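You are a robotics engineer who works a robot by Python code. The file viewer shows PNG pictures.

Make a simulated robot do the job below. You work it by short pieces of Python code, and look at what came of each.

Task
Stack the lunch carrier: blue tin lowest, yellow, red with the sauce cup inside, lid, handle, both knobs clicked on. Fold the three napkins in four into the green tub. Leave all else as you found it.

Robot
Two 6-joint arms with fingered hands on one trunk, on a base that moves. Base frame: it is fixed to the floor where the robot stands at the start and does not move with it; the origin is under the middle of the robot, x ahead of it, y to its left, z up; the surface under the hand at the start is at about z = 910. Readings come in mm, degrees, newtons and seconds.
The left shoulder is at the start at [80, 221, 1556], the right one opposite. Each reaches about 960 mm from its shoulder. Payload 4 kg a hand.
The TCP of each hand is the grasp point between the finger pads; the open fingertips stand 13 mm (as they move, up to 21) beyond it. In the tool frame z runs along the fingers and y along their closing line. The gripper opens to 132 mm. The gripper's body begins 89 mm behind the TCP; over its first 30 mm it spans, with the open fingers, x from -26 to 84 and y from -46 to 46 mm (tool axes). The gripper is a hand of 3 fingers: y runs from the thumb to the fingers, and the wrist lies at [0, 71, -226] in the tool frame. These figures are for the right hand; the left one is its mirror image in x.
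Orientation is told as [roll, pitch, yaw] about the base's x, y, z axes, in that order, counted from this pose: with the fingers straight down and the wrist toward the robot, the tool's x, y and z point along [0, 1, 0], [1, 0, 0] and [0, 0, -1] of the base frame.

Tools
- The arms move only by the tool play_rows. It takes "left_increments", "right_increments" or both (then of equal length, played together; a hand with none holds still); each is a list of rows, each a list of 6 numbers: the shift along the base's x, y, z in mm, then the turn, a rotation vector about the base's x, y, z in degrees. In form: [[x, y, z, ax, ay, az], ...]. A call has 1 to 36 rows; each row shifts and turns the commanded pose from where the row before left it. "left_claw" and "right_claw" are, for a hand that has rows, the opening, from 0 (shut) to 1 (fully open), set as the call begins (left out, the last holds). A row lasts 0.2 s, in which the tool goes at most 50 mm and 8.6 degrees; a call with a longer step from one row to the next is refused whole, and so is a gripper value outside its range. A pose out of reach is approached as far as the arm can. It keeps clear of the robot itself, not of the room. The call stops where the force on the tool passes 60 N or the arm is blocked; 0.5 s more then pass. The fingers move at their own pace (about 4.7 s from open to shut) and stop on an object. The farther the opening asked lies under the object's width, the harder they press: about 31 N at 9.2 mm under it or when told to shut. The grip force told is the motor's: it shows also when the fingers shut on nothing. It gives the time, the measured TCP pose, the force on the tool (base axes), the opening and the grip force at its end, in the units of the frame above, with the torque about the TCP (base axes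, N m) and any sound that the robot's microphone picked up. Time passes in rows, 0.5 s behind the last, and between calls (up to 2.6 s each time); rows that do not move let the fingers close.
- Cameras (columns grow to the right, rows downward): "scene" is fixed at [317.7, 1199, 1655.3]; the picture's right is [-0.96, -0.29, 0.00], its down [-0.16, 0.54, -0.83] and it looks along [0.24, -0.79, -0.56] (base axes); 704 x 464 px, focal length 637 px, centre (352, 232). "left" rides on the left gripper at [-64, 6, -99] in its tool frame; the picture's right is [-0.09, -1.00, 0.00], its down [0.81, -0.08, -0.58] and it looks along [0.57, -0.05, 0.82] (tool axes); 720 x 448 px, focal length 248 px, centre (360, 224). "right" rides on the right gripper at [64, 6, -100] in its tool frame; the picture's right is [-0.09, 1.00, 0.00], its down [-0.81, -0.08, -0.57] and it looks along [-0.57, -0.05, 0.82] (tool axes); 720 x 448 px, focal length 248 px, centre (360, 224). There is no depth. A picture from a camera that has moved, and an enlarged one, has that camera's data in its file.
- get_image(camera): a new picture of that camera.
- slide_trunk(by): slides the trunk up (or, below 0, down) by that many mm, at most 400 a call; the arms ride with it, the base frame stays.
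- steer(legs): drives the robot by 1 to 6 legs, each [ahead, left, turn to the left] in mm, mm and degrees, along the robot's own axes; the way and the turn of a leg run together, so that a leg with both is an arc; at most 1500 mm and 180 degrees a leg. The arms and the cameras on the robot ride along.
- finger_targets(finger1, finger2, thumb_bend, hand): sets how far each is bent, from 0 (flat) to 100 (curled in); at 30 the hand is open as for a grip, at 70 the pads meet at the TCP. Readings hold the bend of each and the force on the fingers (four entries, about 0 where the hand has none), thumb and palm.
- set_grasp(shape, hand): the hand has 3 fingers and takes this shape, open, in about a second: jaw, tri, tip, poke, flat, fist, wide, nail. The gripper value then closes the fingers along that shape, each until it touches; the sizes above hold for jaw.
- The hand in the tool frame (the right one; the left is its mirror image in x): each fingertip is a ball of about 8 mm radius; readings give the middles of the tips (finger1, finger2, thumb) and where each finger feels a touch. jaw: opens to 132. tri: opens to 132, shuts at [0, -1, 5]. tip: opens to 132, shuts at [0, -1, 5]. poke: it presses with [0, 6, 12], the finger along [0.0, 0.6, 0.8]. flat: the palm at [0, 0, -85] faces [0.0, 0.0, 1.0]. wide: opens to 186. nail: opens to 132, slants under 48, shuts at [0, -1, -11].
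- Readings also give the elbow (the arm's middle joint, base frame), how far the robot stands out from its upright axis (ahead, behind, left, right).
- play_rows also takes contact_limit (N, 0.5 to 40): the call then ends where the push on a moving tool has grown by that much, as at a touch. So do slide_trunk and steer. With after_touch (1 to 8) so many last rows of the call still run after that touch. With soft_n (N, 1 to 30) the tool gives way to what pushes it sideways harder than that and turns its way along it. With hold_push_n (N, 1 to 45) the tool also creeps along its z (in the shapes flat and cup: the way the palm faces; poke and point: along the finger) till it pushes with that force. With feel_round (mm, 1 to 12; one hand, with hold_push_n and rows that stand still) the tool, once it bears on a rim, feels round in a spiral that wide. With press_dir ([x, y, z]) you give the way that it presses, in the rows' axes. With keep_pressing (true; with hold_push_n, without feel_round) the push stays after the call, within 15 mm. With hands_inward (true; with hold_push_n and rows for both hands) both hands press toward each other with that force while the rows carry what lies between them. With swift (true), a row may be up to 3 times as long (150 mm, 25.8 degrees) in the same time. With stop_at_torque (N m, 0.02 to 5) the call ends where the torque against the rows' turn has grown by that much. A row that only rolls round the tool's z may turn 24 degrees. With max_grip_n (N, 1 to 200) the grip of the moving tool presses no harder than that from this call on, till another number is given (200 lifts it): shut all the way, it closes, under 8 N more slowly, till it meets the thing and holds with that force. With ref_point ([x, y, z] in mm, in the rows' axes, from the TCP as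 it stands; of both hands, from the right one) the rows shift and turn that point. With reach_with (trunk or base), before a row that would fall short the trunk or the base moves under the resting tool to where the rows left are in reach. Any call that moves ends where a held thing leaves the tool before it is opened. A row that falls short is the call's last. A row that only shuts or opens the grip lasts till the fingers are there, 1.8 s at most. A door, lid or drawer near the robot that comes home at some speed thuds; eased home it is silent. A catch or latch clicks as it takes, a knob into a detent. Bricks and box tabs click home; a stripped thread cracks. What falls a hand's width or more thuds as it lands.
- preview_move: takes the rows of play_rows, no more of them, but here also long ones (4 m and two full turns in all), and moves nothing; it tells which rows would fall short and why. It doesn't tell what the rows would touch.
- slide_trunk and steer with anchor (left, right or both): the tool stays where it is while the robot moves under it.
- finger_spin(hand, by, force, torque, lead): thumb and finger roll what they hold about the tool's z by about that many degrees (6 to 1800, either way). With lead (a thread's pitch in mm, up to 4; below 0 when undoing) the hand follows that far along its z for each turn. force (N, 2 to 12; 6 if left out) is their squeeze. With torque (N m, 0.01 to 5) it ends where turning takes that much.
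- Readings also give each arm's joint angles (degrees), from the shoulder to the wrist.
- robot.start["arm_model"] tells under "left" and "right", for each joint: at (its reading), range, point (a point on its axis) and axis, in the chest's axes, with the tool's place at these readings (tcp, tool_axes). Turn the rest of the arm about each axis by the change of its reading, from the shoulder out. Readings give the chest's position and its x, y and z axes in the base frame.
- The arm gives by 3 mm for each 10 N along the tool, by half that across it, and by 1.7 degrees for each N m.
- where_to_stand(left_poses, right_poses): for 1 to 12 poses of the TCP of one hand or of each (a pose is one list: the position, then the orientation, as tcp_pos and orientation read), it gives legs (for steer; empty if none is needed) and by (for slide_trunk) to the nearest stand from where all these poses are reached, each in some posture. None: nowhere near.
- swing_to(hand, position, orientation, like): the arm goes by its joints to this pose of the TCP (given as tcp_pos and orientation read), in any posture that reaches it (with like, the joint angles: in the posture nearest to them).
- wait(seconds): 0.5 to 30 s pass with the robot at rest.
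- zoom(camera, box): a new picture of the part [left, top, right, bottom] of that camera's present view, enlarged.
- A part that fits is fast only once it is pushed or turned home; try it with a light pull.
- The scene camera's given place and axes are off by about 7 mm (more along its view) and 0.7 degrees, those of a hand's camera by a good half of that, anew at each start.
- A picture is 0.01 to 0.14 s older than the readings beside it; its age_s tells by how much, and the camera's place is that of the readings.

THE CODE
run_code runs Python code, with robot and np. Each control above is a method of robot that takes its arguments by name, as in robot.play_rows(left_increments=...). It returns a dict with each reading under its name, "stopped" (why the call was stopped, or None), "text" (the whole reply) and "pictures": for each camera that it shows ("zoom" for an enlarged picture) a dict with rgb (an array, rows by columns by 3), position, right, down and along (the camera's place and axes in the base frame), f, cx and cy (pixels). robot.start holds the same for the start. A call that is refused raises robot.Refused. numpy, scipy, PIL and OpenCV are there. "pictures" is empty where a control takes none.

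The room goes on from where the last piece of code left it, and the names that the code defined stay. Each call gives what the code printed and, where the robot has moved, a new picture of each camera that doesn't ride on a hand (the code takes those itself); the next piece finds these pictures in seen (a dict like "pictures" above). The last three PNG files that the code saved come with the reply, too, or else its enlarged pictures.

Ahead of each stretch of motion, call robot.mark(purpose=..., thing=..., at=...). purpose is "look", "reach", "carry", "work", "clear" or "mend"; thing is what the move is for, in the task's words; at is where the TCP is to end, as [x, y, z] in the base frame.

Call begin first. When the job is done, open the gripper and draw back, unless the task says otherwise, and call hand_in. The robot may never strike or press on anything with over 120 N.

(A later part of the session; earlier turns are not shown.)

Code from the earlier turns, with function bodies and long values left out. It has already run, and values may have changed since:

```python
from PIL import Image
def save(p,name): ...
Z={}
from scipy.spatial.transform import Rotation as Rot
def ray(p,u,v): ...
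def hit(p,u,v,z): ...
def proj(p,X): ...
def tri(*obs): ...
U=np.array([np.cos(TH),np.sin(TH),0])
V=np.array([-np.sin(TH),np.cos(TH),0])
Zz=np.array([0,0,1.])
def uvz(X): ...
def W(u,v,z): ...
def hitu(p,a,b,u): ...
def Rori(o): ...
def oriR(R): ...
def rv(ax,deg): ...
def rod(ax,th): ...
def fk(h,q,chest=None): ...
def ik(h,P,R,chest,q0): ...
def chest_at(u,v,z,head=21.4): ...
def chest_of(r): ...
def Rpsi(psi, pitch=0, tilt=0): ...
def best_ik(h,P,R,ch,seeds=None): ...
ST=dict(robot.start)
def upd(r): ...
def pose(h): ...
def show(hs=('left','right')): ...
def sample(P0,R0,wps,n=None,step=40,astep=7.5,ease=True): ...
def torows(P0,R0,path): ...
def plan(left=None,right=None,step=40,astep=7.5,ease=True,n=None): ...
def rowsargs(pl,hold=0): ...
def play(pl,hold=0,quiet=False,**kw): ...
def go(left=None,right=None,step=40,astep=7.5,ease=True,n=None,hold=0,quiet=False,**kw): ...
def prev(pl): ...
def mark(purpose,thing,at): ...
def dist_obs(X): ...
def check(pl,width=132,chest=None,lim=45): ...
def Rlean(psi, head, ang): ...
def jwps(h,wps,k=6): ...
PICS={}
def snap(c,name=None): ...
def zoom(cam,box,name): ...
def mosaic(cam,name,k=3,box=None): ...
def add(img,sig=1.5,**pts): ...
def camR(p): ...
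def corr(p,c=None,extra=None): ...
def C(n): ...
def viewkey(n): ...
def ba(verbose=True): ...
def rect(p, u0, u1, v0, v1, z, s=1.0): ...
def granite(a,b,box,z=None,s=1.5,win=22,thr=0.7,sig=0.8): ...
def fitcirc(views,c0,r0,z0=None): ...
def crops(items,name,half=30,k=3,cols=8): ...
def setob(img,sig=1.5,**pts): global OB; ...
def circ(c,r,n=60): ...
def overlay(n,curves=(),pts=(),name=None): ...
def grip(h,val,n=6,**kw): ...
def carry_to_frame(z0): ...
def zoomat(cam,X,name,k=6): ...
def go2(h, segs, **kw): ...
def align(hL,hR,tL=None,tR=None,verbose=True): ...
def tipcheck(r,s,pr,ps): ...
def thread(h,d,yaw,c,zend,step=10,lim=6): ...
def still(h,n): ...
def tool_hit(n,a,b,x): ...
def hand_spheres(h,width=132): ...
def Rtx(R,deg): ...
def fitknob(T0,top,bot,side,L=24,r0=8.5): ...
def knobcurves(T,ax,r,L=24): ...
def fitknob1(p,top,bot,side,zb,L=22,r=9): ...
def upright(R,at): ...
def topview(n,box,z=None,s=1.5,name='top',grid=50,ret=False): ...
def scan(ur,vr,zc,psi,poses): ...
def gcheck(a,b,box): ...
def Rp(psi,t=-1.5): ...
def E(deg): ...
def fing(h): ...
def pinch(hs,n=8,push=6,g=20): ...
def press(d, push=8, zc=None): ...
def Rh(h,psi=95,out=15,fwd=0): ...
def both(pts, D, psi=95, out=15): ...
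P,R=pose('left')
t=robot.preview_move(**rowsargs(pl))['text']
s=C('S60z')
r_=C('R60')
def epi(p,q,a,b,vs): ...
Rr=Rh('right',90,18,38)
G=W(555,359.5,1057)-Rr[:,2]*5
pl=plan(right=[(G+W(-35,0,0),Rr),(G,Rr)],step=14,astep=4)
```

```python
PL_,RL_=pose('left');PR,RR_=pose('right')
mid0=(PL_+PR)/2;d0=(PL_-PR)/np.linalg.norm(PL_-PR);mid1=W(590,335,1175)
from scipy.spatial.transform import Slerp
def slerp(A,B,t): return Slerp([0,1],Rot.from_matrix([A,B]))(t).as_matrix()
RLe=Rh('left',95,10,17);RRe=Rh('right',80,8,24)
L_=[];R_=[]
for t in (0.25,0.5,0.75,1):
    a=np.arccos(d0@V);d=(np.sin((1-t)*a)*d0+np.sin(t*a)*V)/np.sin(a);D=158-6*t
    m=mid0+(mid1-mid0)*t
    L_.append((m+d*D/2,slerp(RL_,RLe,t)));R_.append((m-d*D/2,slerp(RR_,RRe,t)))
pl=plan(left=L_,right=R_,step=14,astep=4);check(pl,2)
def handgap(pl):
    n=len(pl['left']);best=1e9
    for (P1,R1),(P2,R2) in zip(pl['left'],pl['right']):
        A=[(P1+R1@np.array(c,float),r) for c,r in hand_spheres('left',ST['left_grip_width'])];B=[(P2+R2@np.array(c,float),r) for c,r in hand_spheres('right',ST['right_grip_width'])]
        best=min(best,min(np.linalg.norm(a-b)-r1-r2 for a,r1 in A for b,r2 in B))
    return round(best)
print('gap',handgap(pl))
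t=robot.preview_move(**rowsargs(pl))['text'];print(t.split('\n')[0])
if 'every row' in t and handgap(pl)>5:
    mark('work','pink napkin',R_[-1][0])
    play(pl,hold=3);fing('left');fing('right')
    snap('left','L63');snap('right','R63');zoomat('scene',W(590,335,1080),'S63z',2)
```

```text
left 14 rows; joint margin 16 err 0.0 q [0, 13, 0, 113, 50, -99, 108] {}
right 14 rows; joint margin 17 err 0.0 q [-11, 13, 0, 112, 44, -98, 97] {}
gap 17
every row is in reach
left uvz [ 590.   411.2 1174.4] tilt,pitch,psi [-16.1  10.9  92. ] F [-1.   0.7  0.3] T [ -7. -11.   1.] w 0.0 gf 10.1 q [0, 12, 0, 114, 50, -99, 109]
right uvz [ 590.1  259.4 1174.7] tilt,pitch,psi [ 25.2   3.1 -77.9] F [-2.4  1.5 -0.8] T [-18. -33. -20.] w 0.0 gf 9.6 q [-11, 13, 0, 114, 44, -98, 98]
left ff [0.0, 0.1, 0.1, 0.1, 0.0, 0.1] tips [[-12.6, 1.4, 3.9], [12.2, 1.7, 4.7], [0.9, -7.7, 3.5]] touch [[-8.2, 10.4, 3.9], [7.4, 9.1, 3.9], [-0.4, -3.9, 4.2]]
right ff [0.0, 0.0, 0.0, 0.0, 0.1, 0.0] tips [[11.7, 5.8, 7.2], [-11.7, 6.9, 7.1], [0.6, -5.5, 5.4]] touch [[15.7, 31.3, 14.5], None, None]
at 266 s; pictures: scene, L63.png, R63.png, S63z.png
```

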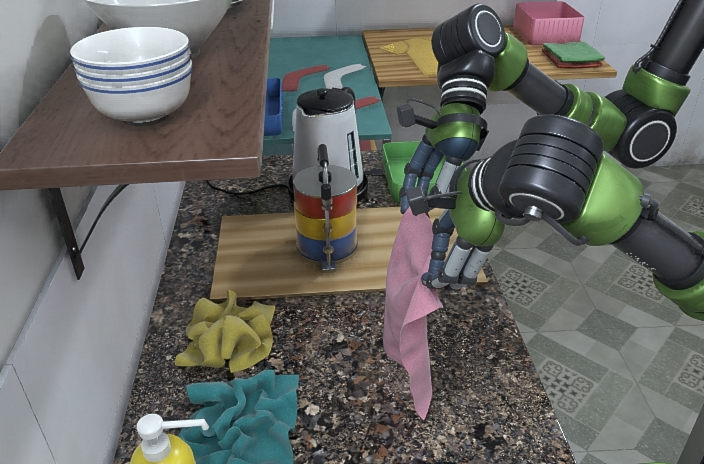

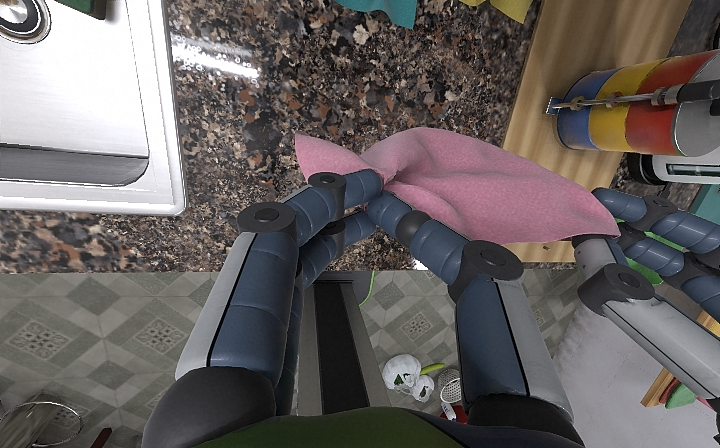

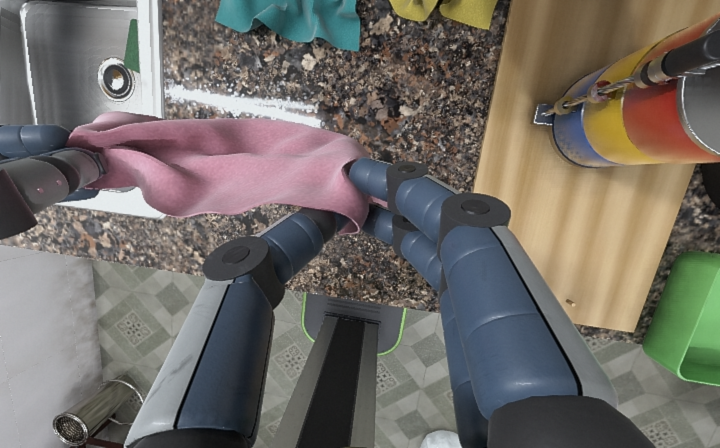

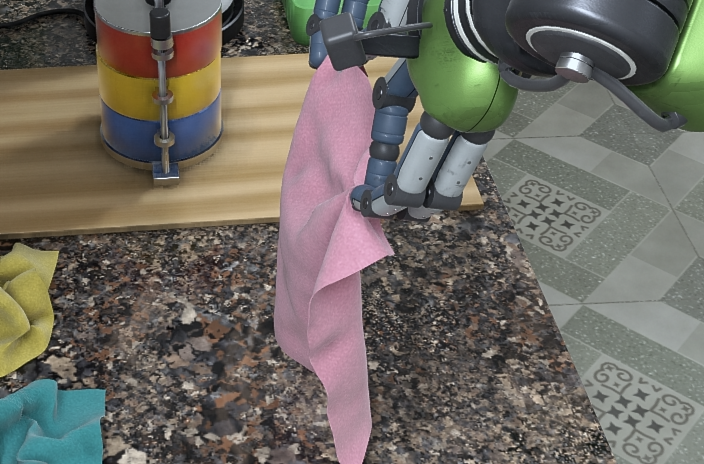

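```python
def both2(pts,D,psiL=95,psiR=80,out=(10,8)):
    return dict(left=[(W(u,v+D/2,z),Rh('left',psiL,out[0],f)) for u,v,z,f in pts],right=[(W(u,v-D/2,z),Rh('right',psiR,out[1],f+5)) for u,v,z,f in pts])
mark('work','pink napkin',W(700,396,1000))
pl=plan(**both2([(520,320,1168,19),(480,315,1150,19),(505,315,1122,17),(580,315,1070,12),(660,315,1020,8),(700,315,1000,6)],161),step=17,astep=4)
check(pl,2);t=robot.preview_move(**rowsargs(pl))['text'];print(t.split('\n')[0])
if 'every row' in t:
    play(pl,hold=1);fing('left');fing('right')
    snap('left','L64');snap('right','R64');zoomat('scene',W(620,335,930),'S64z',2.5)
```

```text
left 24 rows; joint margin 16 err 0.0 q [-1, 32, 0, 56, 51, -80, 88] {}
right 24 rows; joint margin 15 err 0.0 q [-6, 33, 0, 54, 47, -83, 76] {}
every row is in reach
left uvz [ 700.1  395.5 1000.7] tilt,pitch,psi [-5.5 10.4 93.7] F [0.2 0.1 0.5] T [-1.  4. -2.] w 0.0 gf 10.5 q [-1, 30, 0, 58, 50, -80, 89]
right uvz [ 700.1  234.6 1000.4] tilt,pitch,psi [ 12.5   5.8 -78.3] F [-1.   1.  -0.4] T [-14. -13.  -8.] w 0.0 gf 10.2 q [-6, 32, 0, 56, 47, -84, 76]
left ff [0.0, 0.1, 0.0, 0.1, 0.1, 0.1] tips [[-11.5, 3.3, 4.8], [12.2, 1.7, 4.7], [0.9, -7.7, 3.5]] touch [[-8.2, 10.4, 3.9], [7.4, 9.1, 3.9], [-0.4, -3.9, 4.2]]
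right ff [0.0, 0.1, 0.0, 0.0, 0.0, 0.0] tips [[11.7, 5.8, 7.2], [-11.7, 6.9, 7.1], [0.6, -5.5, 5.4]] touch [[15.7, 31.3, 14.5], None, None]
at 272 s; pictures: scene, L64.png, R64.png, S64z.png
```

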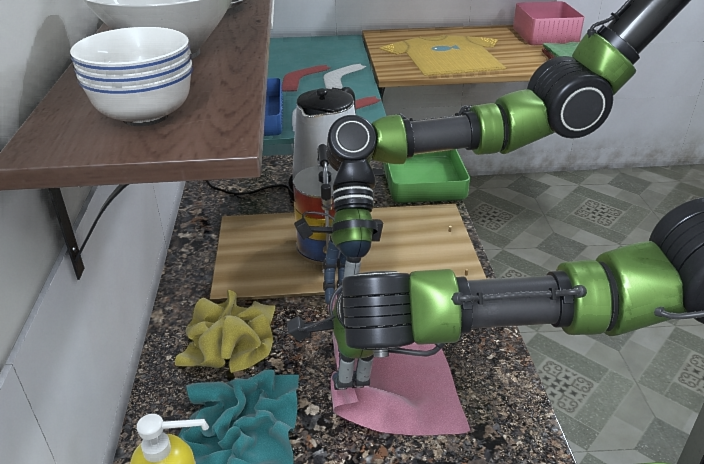

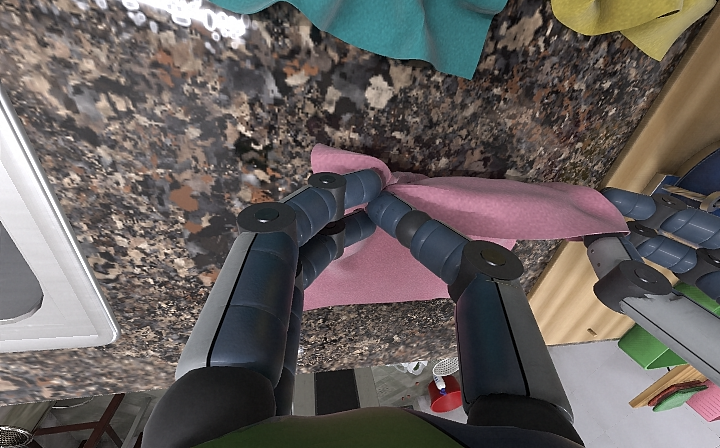

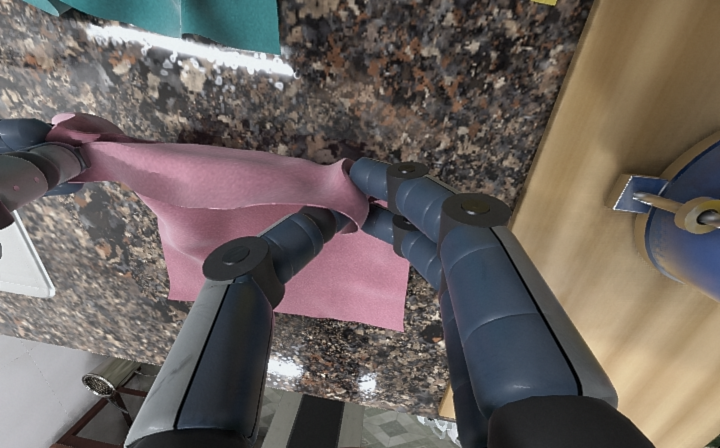

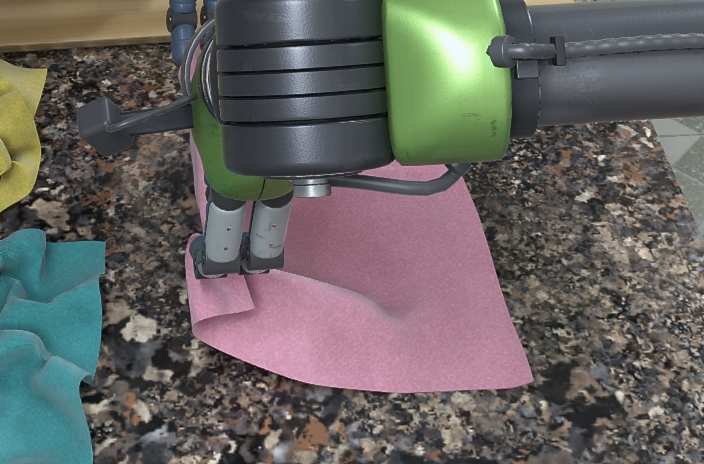

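```python
r_=C('R64');s=C('S64z');l=C('L64')
cR=hit(r_,403,331,912.5);cL=hit(r_,168,299,912.5);cL2=hit(s,533,381,912.5)
print(uvz(cR),uvz(cL),uvz(cL2),np.linalg.norm(cR-cL2))
print('left edge',[uvz(hit(s,a,b,912.5)) for a,b in[(440,392),(330,388)]],'right edge',uvz(hit(r_,408,265,912.5)))
print('left flap corner',[uvz(hitu(s,254,310,u)) for u in(682,684,686)])
zoomat('right',pose('right')[0],'R64z',3);zoomat('left',pose('left')[0],'L64z',3)
```

```text
[540.3 182.4 912.5] [526.9 443.2 912.5] [530.8 432.5 912.5] 250.30075648815136
left edge [array([584. , 435.2, 912.5]), array([644.6, 427.1, 912.5])] right edge [619.3 192.  912.5]
left flap corner [array([682. , 368.4, 912.9]), array([684. , 392.4, 941.1]), array([686. , 416.5, 969.3])]
at 274 s; pictures: R64z.png, L64z.png
```

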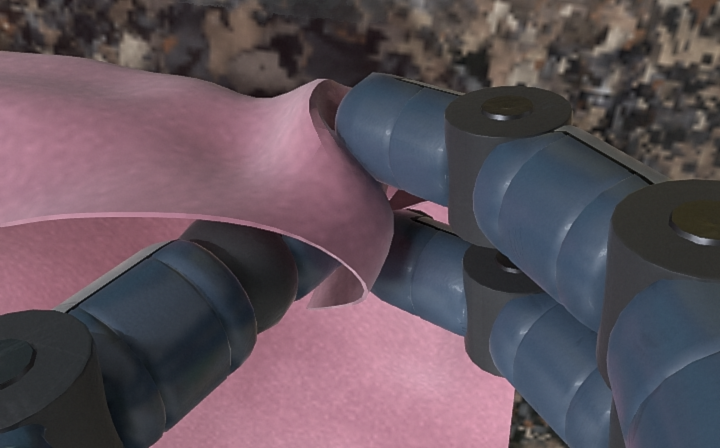

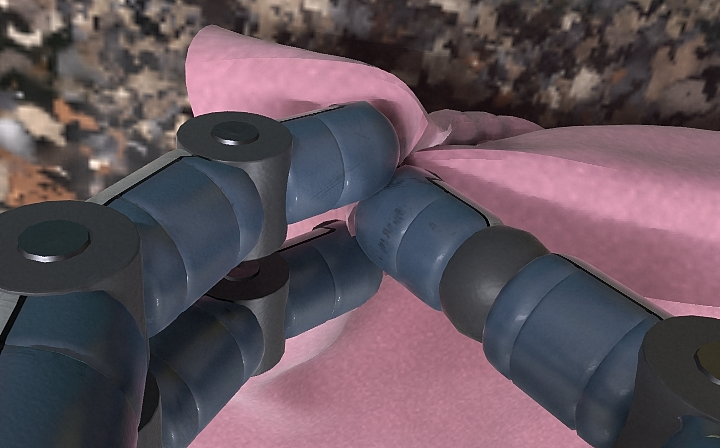

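```python
def foldback(cL,cR,eL,eR,du=(12,12),zend=934,RL=None,RR=None):
    out={}
    for h,c,e,sg,d,Re in(('left',cL,eL,-1,du[0],RL),('right',cR,eR,1,du[1],RR)):
        P,R=pose(h);p=uvz(P);c=uvz(c);ve=c[1]+sg*e;ue=c[0]+d;uf=c[0]+122
        pts=[(uf+15,1018,.3),(uf-35,1004,.65),(uf-80,964,.9),(ue,zend,1)]
        out[h]=[(W(u,p[1]+(ve-p[1])*t,z),slerp(R,Re,t)) for u,z,t in pts]
    return out
pl=plan(**foldback(cL2,cR,59,29,RL=Rh('left',92,6,0),RR=Rh('right',82,4,22)),step=13,astep=4)
check(pl,2);t=robot.preview_move(**rowsargs(pl))['text'];print(t.split('\n')[0],handgap(pl))
mark('work','pink napkin',pl['left'][-1][0])
play(pl,hold=1)
snap('left','L65');snap('right','R65');zoomat('scene',W(600,320,930),'S65z',2.5)
```

```text
left 16 rows; joint margin 28 err 0.0 q [-7, 9, 0, 79, 46, -82, 95] {'counter': (8, 15, 0)}
right 16 rows; joint margin 29 err 0.0 q [-7, 0, 0, 88, 44, -74, 73] {'counter': (5, 15, 0)}
every row is in reach 60
left uvz [543.1 373.6 933.5] tilt,pitch,psi [ 0.3  6.  92.2] F [ 0.9 -0.   1.4] T [ 3. 15. -4.] w 0.0 gf 10.2 q [-7, 9, 0, 80, 46, -82, 96]
right uvz [552.1 211.4 934.3] tilt,pitch,psi [ 22.    1.  -80.9] F [-2.2  0.7  0.1] T [ -3. -28.  -9.] w 0.0 gf 10.4 q [-7, 0, 0, 89, 44, -74, 73]
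at 281 s; pictures: scene, L65.png, R65.png, S65z.png
```

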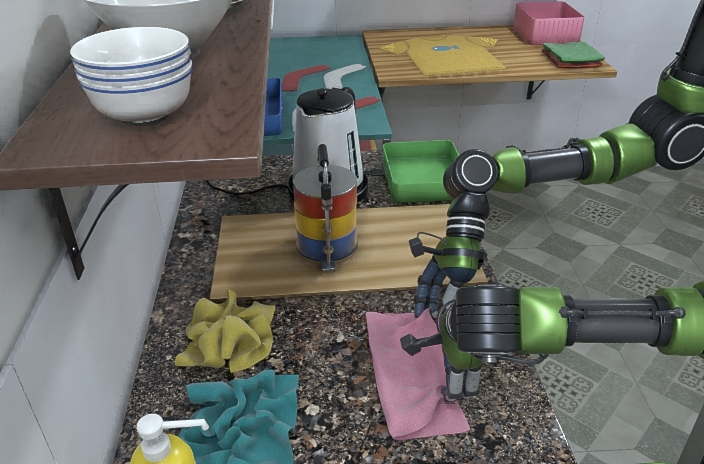

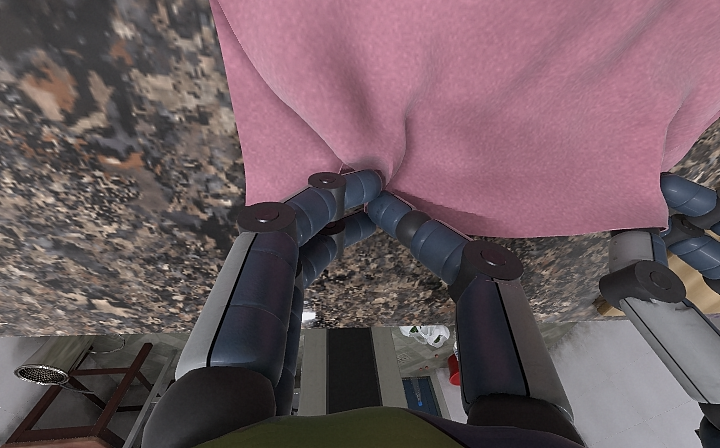

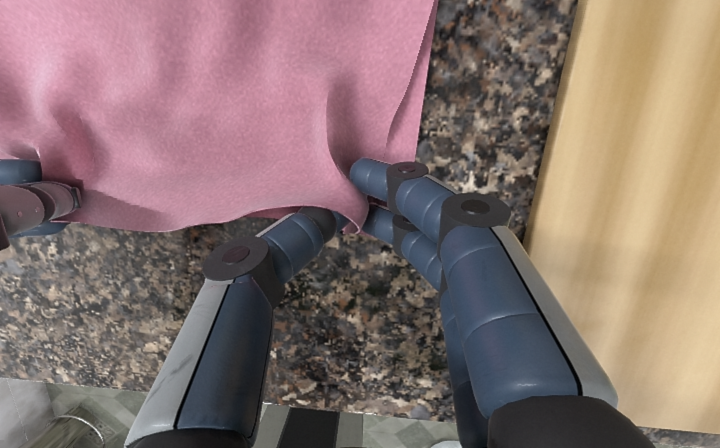

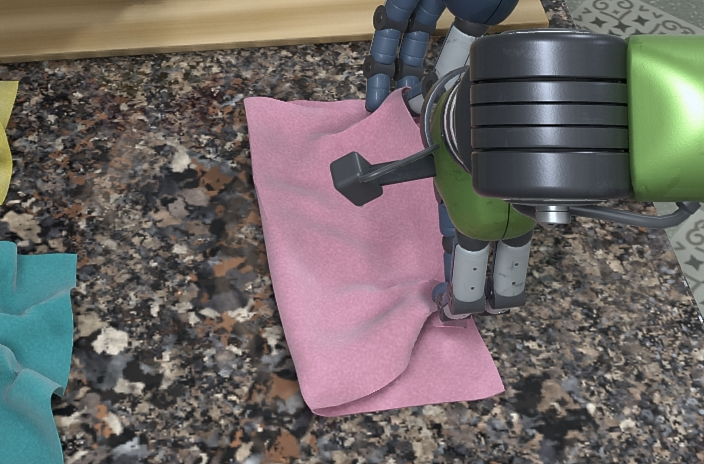

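```python
zoomat('scene',W(560,390,925),'S66z',6);zoomat('left',W(550,390,920),'L66z',3);zoomat('right',W(545,375,922),'R66z',5)
```

```text
at 285 s; pictures: S66z.png, L66z.png, R66z.png
```

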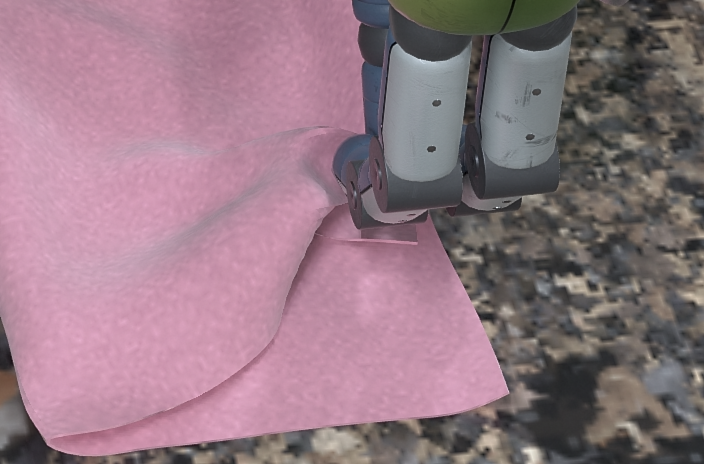

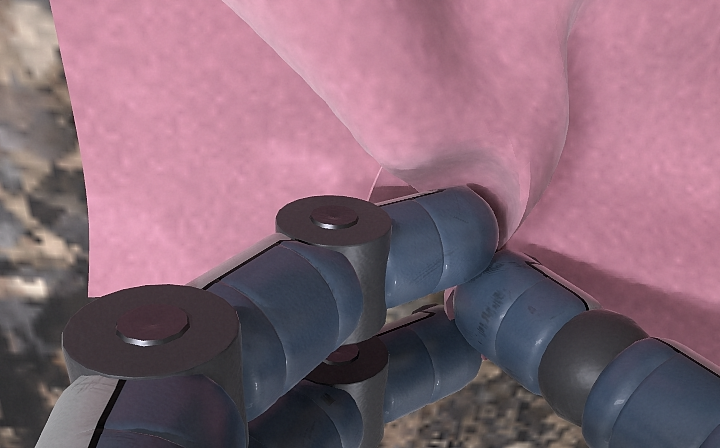

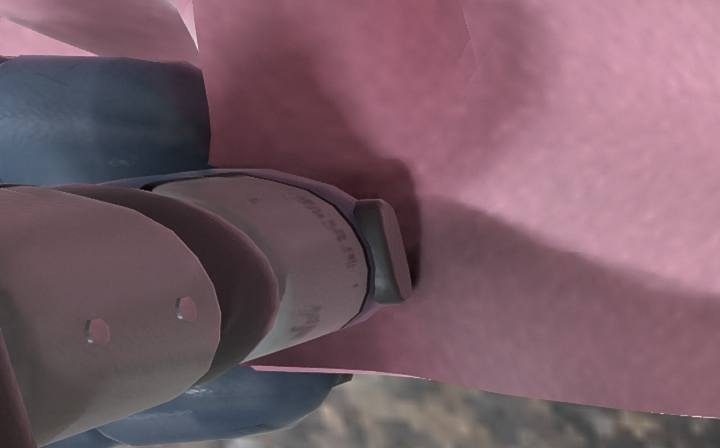

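```python
P,R=pose('left')
mark('work','pink napkin',P+W(0,24,-6))
go(left=[(P+W(1,0,-10),Rh('left',92,1,-2))],step=2.5,astep=1.5,ease=False,contact_limit=3)
P,R=pose('left')
play({'left':sample(P,R,[(P+W(0,24,0),R)],9,ease=False)+[(P+W(0,24,0),R)]},left_claw=0.33,hold_push_n=4,press_dir=[0,0,-1]);fing('left')
zoomat('scene',W(560,390,925),'S67z',6);zoomat('left',W(550,400,920),'L67z',2)
```

```text
STOPPED stopped in row 5 (left hand): the force on the tool changed by as much as was asked; the commanded pose now lies on the row's line, as far along as the tool got
left uvz [544.3 373.1 926. ] tilt,pitch,psi [ 1.7  1.8 92.3] F [-0.1  0.   1.2] T [-14.  -6.   0.] w 0.0 gf 10.0 q [-9, 11, 0, 78, 42, -82, 98]
left uvz [543.9 396.4 925.5] tilt,pitch,psi [ 1.7  1.9 92.3] F [-0.1 -6.4  4.5] T [  8. -15.   2.] w 38.0 gf 1.0 q [-6, 10, 0, 78, 42, -84, 96]
left ff [0.0, 0.0, 0.1, 0.0, 0.0, 0.0] tips [[-11.4, 26.2, 4.0], [12.3, 22.0, 5.4], [-0.7, -31.1, 5.7]] touch [[-8.2, 10.4, 3.9], [7.4, 9.1, 3.9], [-0.4, -3.9, 4.2]]
at 289 s; pictures: scene, S67z.png, L67z.png
```

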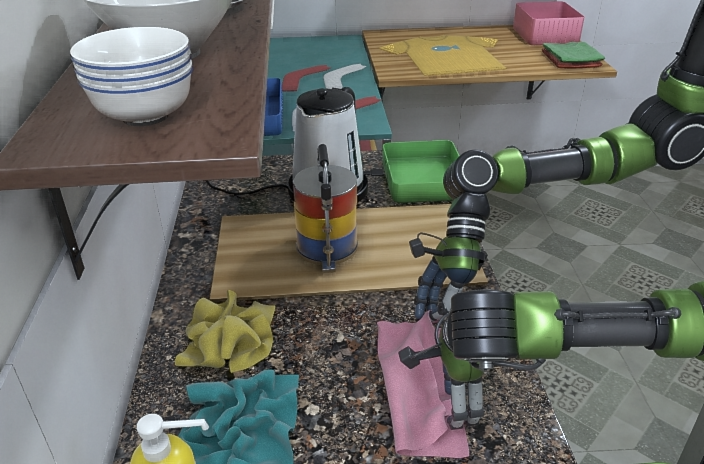

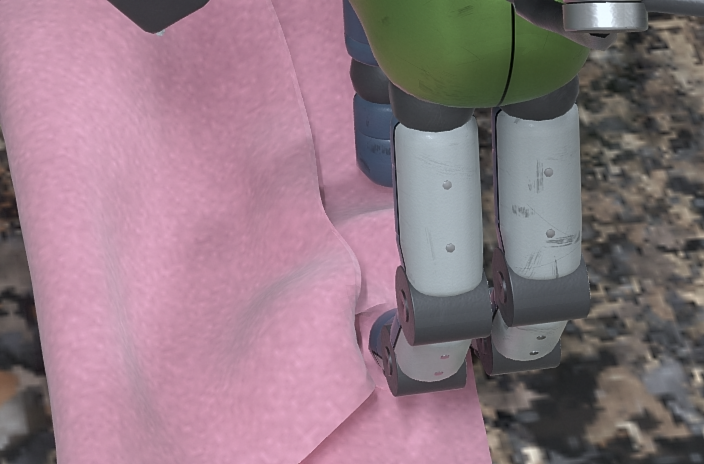

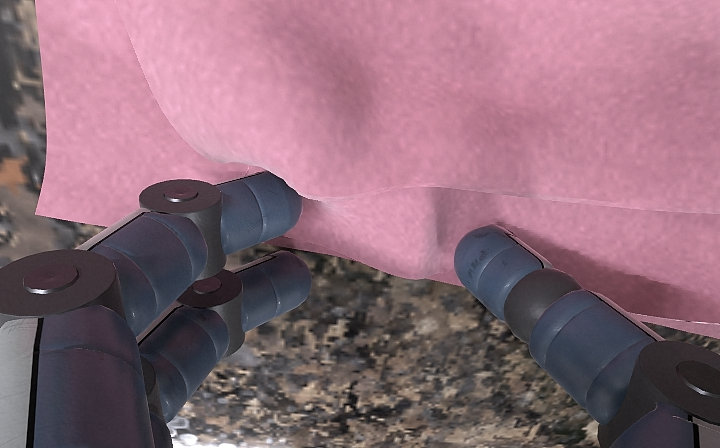

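```python
P,R=pose('left')
mark('clear','pink napkin',W(535,490,1010))
go(left=[(P+W(-2,0,18),R),(W(535,440,975),Rh('left',95,5)),(W(545,500,1010),Rh('left',100,8))],step=18)
mosaic('left','ML68',2,(200,0,720,300));mosaic('scene','MS68',3,(300,280,560,464))
a=topview('MS68',(480,700,160,520),z=914,s=2,ret=True);b=topview('ML68',(480,700,160,520),z=914,s=2,ret=True)
Image.fromarray(np.hstack([a,b])).save('top1.png');save(PICS['ML68'],'o1.png');snap('right','R68')
```

```text
left uvz [ 544.7  501.6 1008.7] tilt,pitch,psi [ 1.5  8.  99.9] F [-0.7 -0.1 -0.2] T [ -1. -11.   2.] w 44.0 gf 0.0 q [11, 8, 0, 93, 49, -99, 99]
at 293 s; pictures: scene, top1.png, o1.png, R68.png
```

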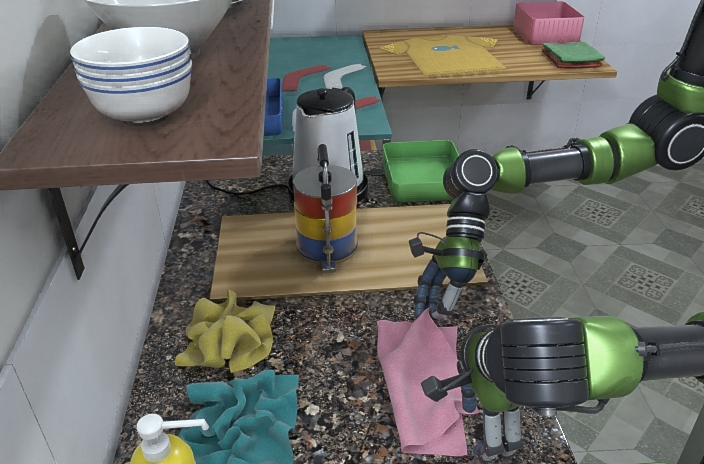

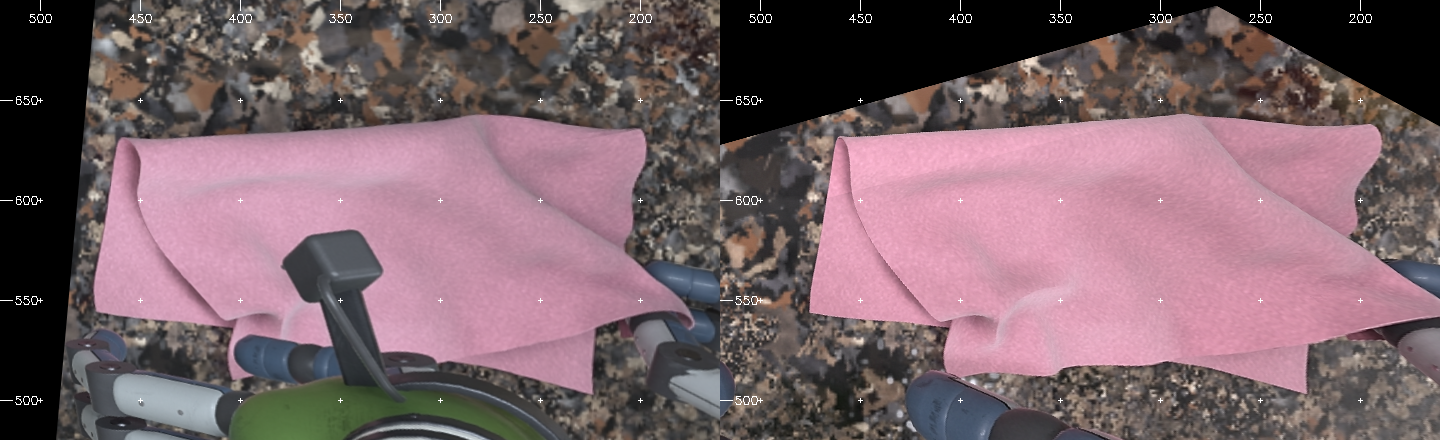

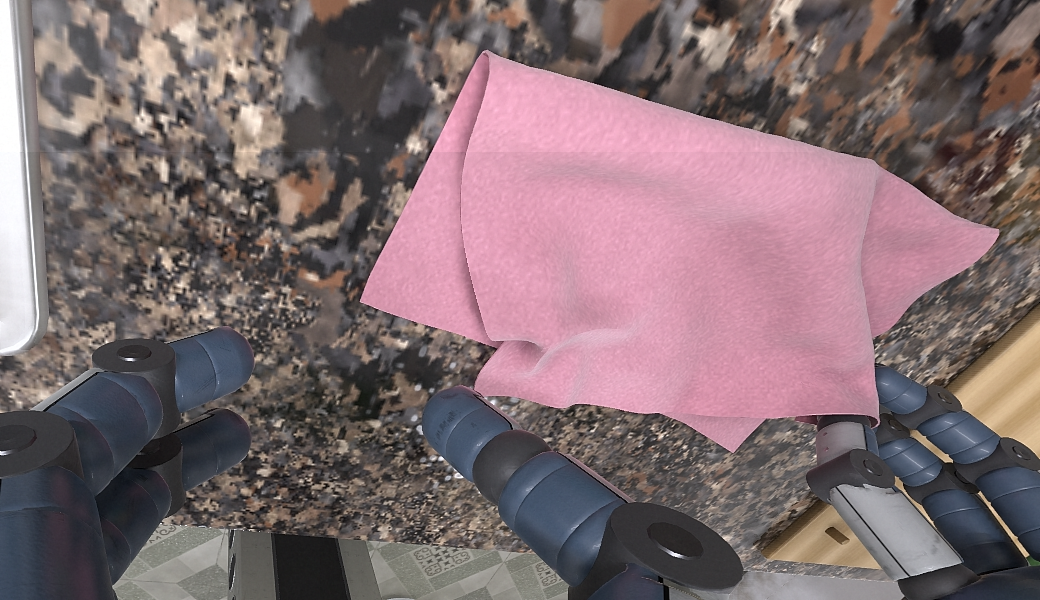

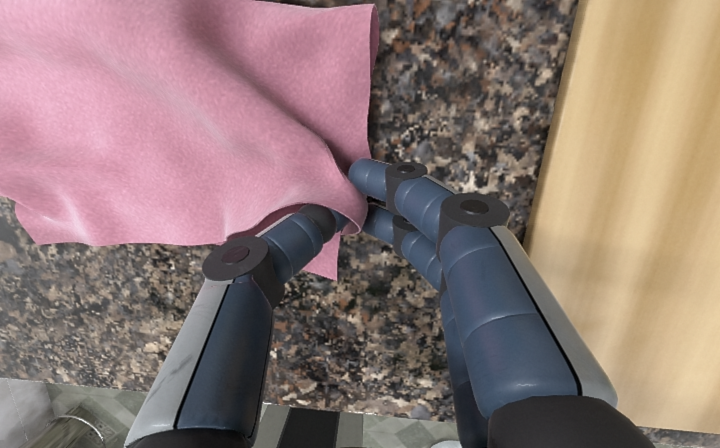

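```python
P,R=pose('right')
mark('mend','pink napkin',W(650,290,1250))
pl=plan(right=[(W(560,230,1000),Rh('right',82,5,24)),(W(600,270,1140),Rh('right',82,8,28)),(W(650,290,1250),Rh('right',82,10,34))],
        left=[(W(520,500,1030),Rh('left',96,5,25)),(W(490,440,1040),Rh('left',90,0,58))],step=22,astep=5)
check(pl,30);t=robot.preview_move(**rowsargs(pl))['text'];print(t.split('\n')[0],handgap(pl))
if 'every row' in t:
    play(pl,hold=4,left_claw=0.35)
    snap('left','L69');snap('right','R69');zoomat('scene',W(650,300,1090),'S69z',1.7)
```

```text
left 17 rows; joint margin 17 err 0.0 q [-3, -28, 0, 116, 58, -45, 44] {}
right 17 rows; joint margin 22 err 0.0 q [-13, 22, 0, 110, 43, -93, 97] {'counter': (16, 0, 0)}
every row is in reach 148
left uvz [ 489.7  440.2 1040.1] tilt,pitch,psi [-57.9  -0.2  90.2] F [-4.6  0.2 -1.3] T [ -6. -53.   9.] w 46.0 gf 0.1 q [-4, -29, 0, 116, 58, -44, 44]
right uvz [ 650.   290.5 1250.1] tilt,pitch,psi [ 34.8   3.7 -77.9] F [-2.9  2.  -0.7] T [-21. -38. -30.] w 0.0 gf 10.2 q [-14, 22, 0, 111, 43, -94, 97]
at 298 s; pictures: scene, L69.png, R69.png, S69z.png
```

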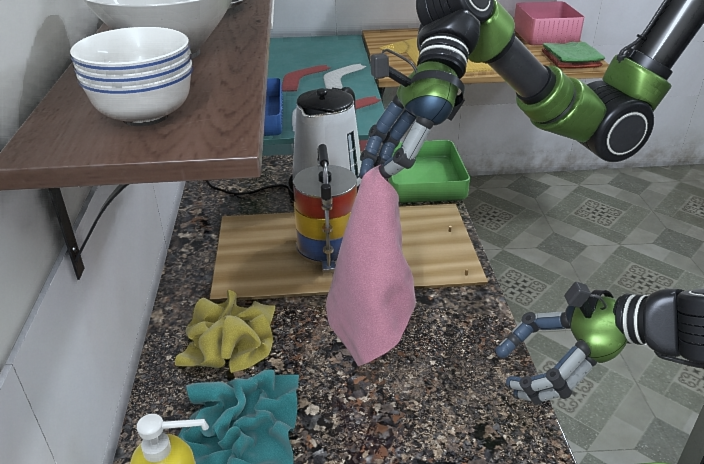

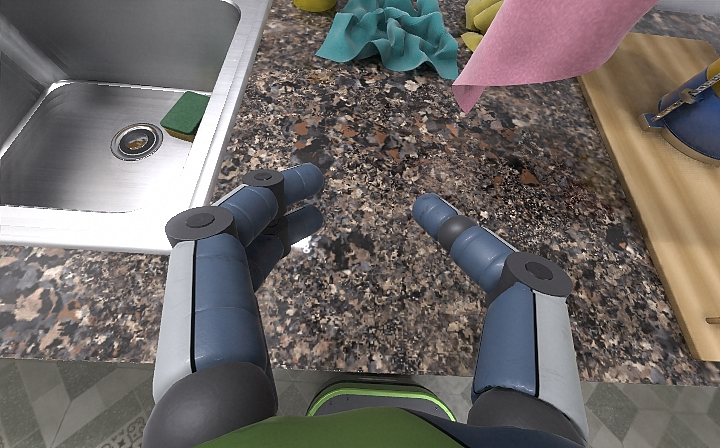

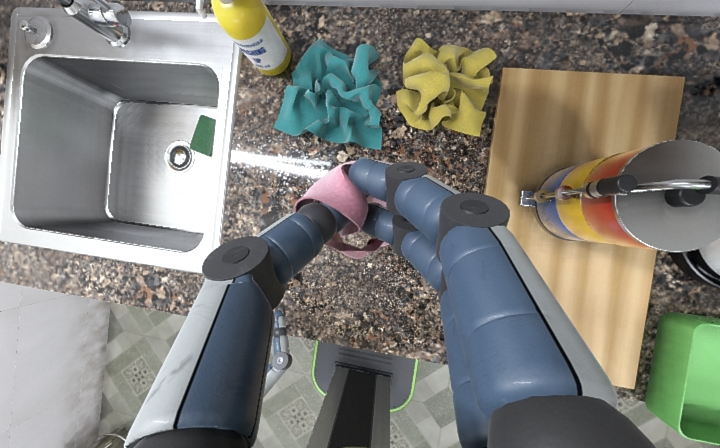

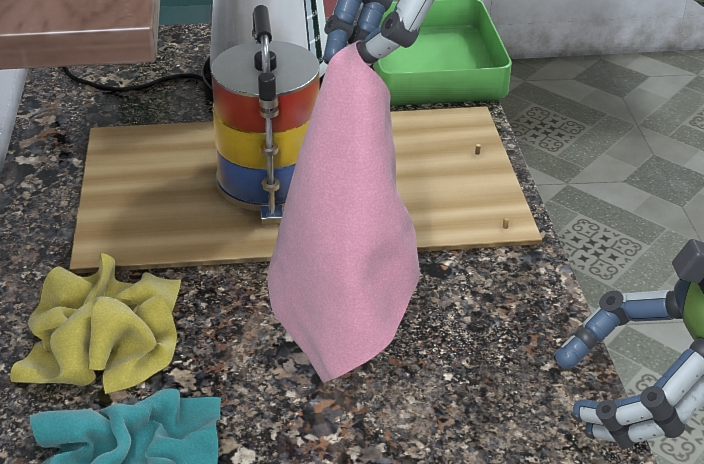

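```python
pl=plan(right=[(W(650,280,1250),Rlean(-115,0,24)),(W(650,270,1250),Rlean(-152,0,12))],step=22,astep=6)
check(pl,2);t=robot.preview_move(**rowsargs(pl))['text'];print(t.split('\n')[0])
if 'every row' in t:
    play(pl,hold=5)
    snap('left','L70');snap('right','R70');zoomat('scene',W(650,300,1090),'S70z',1.7)
```

```text
right 14 rows; joint margin 2 err 0.0 q [-20, 27, 0, 108, 3, -84, 170] {}
every row is in reach
right uvz [ 650.1  270.  1249.9] tilt,pitch,psi [   6.1   10.6 -151.3] F [-1.3 -1.  -1.8] T [ 15. -28.   0.] w 0.0 gf 9.7 q [-20, 26, 0, 109, 3, -84, 170]
at 305 s; pictures: scene, L70.png, R70.png, S70z.png
```

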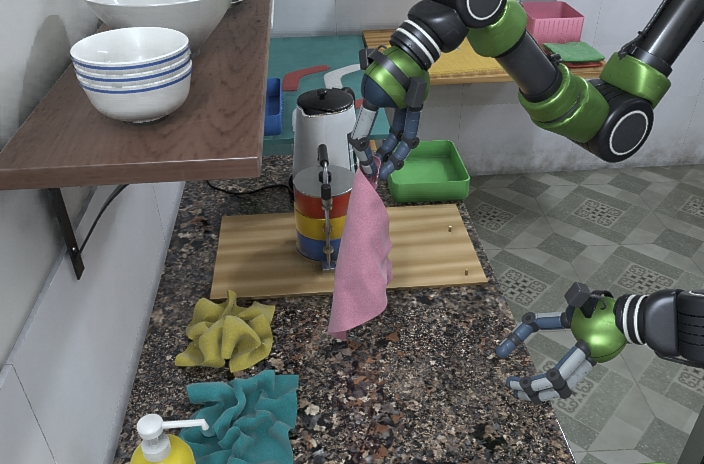

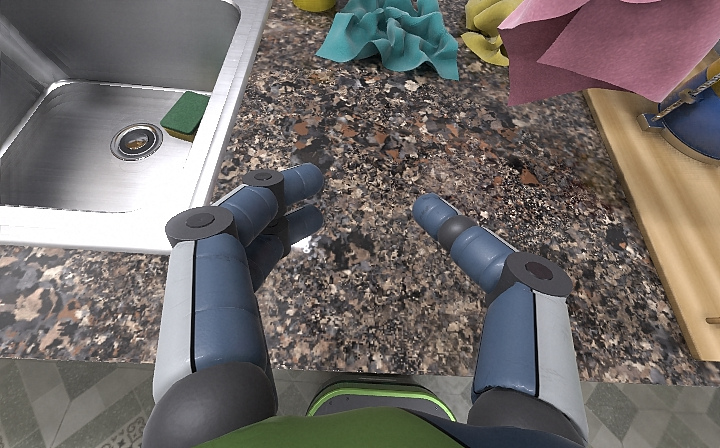

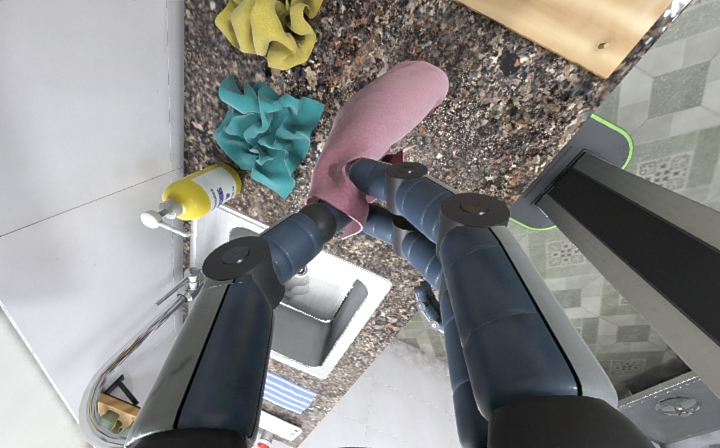

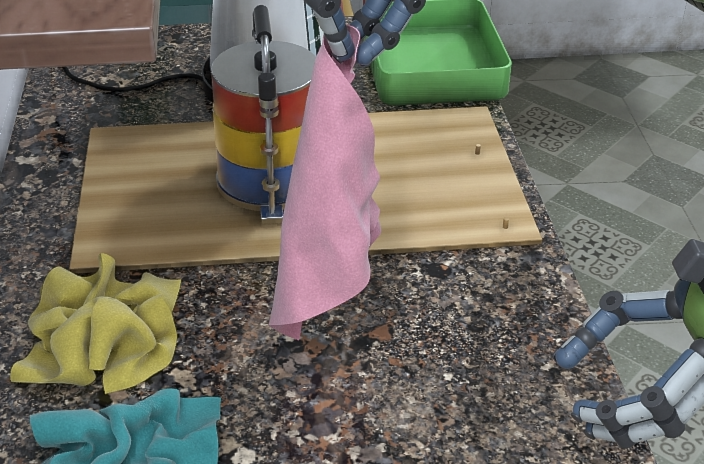

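```python
def Rside(h,head,fwd,roll=0):
    sg=1 if h=='left' else -1
    return rv(Zz,head)@rv(V,-fwd)@Rpsi(sg*90)@rv([0,0,1],roll)
pl=plan(left=[(W(530,335,1050),Rside('left',-25,82))],step=18,astep=5)
check(pl,46);t=robot.preview_move(**rowsargs(pl))['text'];print(t.split('\n')[0])
mark('reach','pink napkin',pl['left'][-1][0])
if 'every row' in t:
    play(pl,hold=1)
    snap('left','L71');zoom('left',[210,0,570,224],'L71z');PICS['L71z']=Z['L71z'];zoomat('scene',W(630,270,1030),'S71z',4)
```

```text
left 8 rows; joint margin 33 err 0.0 q [-6, -16, 0, 94, 90, -58, -6] {}
every row is in reach
left uvz [ 529.6  335.3 1050. ] tilt,pitch,psi [-82.    0.   64.8] F [-7.7  1.2 -1.4] T [-17. -28.  52.] w 46.2 gf 0.1 q [-6, -17, 0, 95, 90, -58, -6]
at 310 s; pictures: scene, L71.png, L71z.png, S71z.png
```

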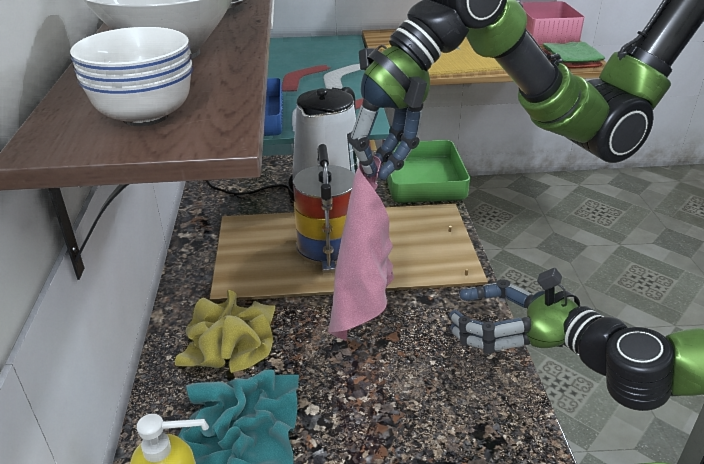

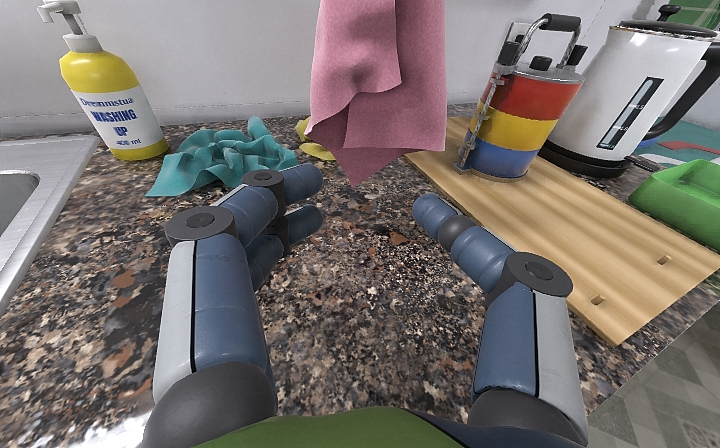

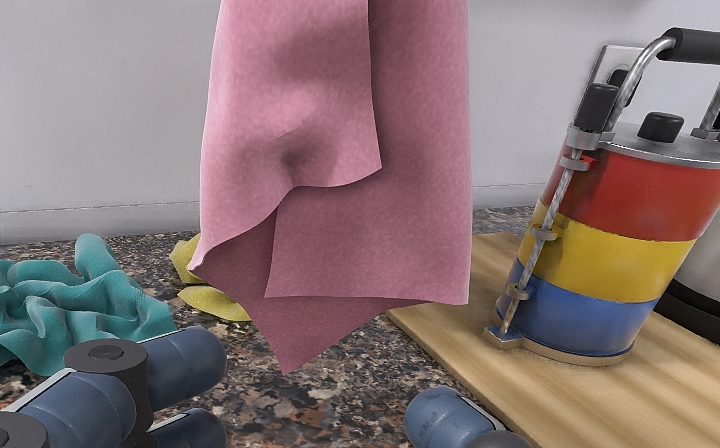

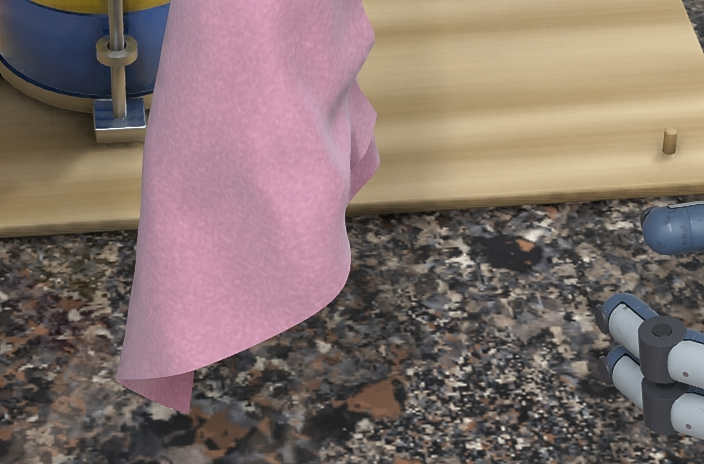

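```python
l=C('L71z');l0=C('L70');s=C('S71z')
def T3(*o):
    x,e=tri(*o);print(uvz(x),e,'dist to holder',np.linalg.norm(x-pose('right')[0]).round(),np.linalg.norm(x-pose('left')[0]).round());return x
low=T3((l,285,375),(l0,508,106),(s,189,414))
inn=T3((l,264,296),(l0,538,60))
rb=T3((l,468,303),(l0,661,104))
out=T3((l,381,167),(s,378,115))
lw=T3((l,190,267),(s,118,378))
```

```text
[691.6 266.7 939.3] [0.6 0.6 0.4] dist to holder 313.0 208.0
[ 650.5  300.4 1019.4] [0.8 0.8] dist to holder 232.0 129.0
[ 601.7  221.2 1028.4] [0.4 0.4] dist to holder 232.0 137.0
[ 620.7  267.  1081.2] [1.3 1.3] dist to holder 171.0 118.0
[ 719.6  316.6 1006.1] [1.8 1.8] dist to holder 258.0 196.0
at 310 s; pictures: none, as the robot has not moved
```

```python
pl=plan(right=[(W(645,270,1295),Rlean(-118,15,28)),(W(640,270,1355),Rh('right',88,8,58))],left=[(W(545,335,1055),Rside('left',-22,100))],step=16,astep=5)
check(pl,46);t=robot.preview_move(**rowsargs(pl))['text'];print(t.split('\n')[0],handgap(pl))
if 'every row' in t:
    play(pl,hold=5)
    snap('left','L72');zoom('left',[240,40,540,240],'L72z');PICS['L72z']=Z['L72z'];zoomat('scene',W(640,300,1130),'S72z',1.8)
```

```text
left 18 rows; joint margin 50 err 0.0 q [-8, -11, 0, 77, 114, -61, -39] {}
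right 18 rows; joint margin 4 err 0.0 q [-14, 17, 0, 128, 37, -84, 92] {}
every row is in reach 203
left uvz [ 544.8  334.6 1054.8] tilt,pitch,psi [-99.8   0.   68.3] F [-9.   0.8 -1.5] T [-13.  11.  60.] w 46.2 gf 0.1 q [-8, -12, 0, 78, 114, -60, -39]
right uvz [ 640.5  270.2 1354.9] tilt,pitch,psi [ 58.3   2.6 -82.4] F [-4.1  2.1 -0.9] T [-13. -37. -48.] w 0.0 gf 9.9 q [-14, 16, 0, 129, 36, -84, 92]
at 318 s; pictures: scene, L72.png, L72z.png, S72z.png
```

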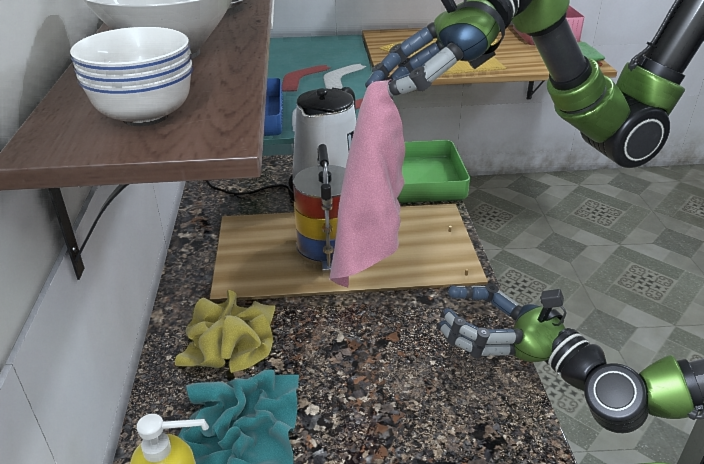

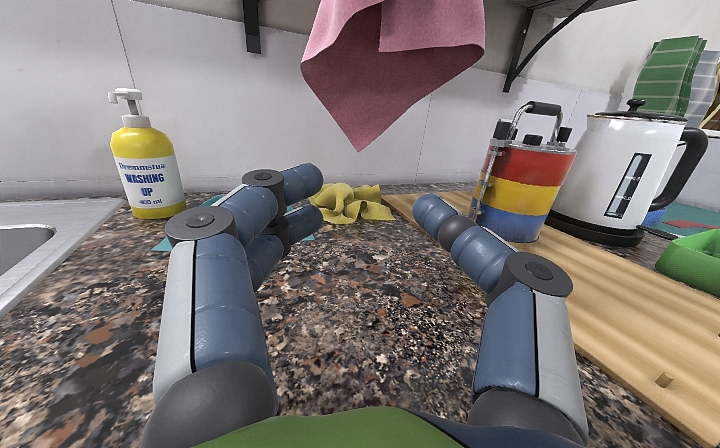

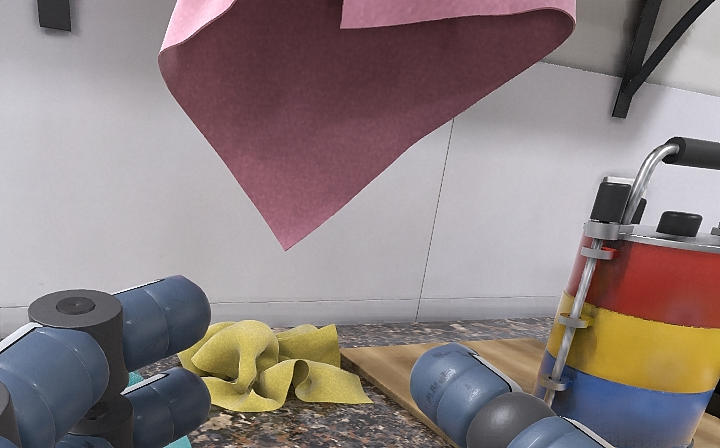

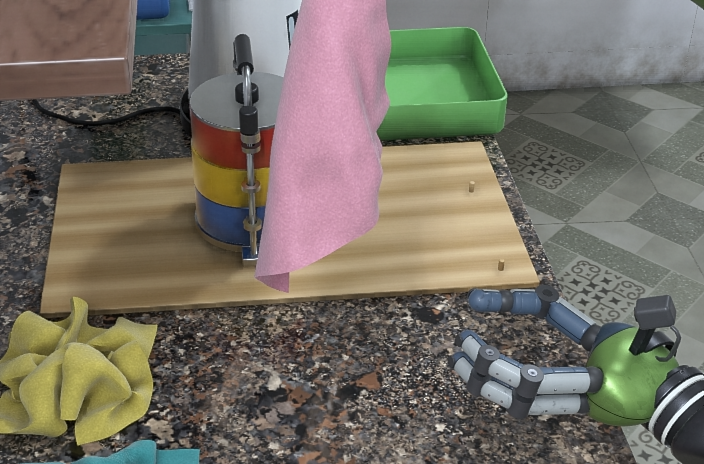

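```python
l=C('L72z');s=C('S72z')
low=T3((l,286,250),(s,289,293));lw=T3((l,159,58),(s,256,276))
n=np.cross(lw-low,Zz);print('left edge heading',np.degrees(np.arctan2((lw-low)@V,(lw-low)@U)))
def R0p(head,pitch,roll=0): return rv(Zz,head)@rv(V,-pitch)@Rpsi(0)@rv([0,0,1],roll)
ch=chest_of(ST)
for head in (-10,-25):
  for pit in (120,130):
    Rg=R0p(head,pit);G=low+Zz*24-Rg[:,2]*5
    for off in (0,70):
        q,e,m=ik('left',G-E(head)*off-Zz*off*0.1,Rg,ch,[-20,0,0,70,0,40,0]);print(head,pit,off,q.round(),round(e,1),uvz(fk('left',q,ch)[2][5]))
```

```text
[ 687.8  282.6 1057.3] [1.5 1.5] dist to holder 302.0 152.0
[ 714.7  337.8 1126.1] [2.6 2.6] dist to holder 250.0 184.0
left edge heading 63.97845323633056
-10 120 0 [-29.  11.   0.  55.  56.  23. -50.] 0.0 [ 456.2  323.5 1027.2]
-10 120 70 [-33.   0.   0.  67.  64.  26. -57.] 0.0 [ 387.3  335.6 1020.2]
-10 130 0 [-28.  21.   0.  31.  29.  41. -23.] 0.0 [469.  321.2 987.2]
-10 130 70 [-32.   7.   0.  51.  38.  39. -31.] 0.0 [400.1 333.4 980.2]
-25 120 0 [-20.   9.   0.  57. -18.  14.  16.] 0.0 [ 474.7  382.  1027.2]
-25 120 70 [-19.  -2.   0.  69. -23.  13.  21.] 0.0 [ 411.3  411.6 1020.2]
-25 130 0 [-20.  19.   0.  35.  -7.  36.   6.] 0.0 [486.4 376.6 987.2]
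-25 130 70 [-19.   5.   0.  54.  -9.  32.   8.] 0.0 [423.  406.1 980.2]
at 318 s; pictures: none, as the robot has not moved
```

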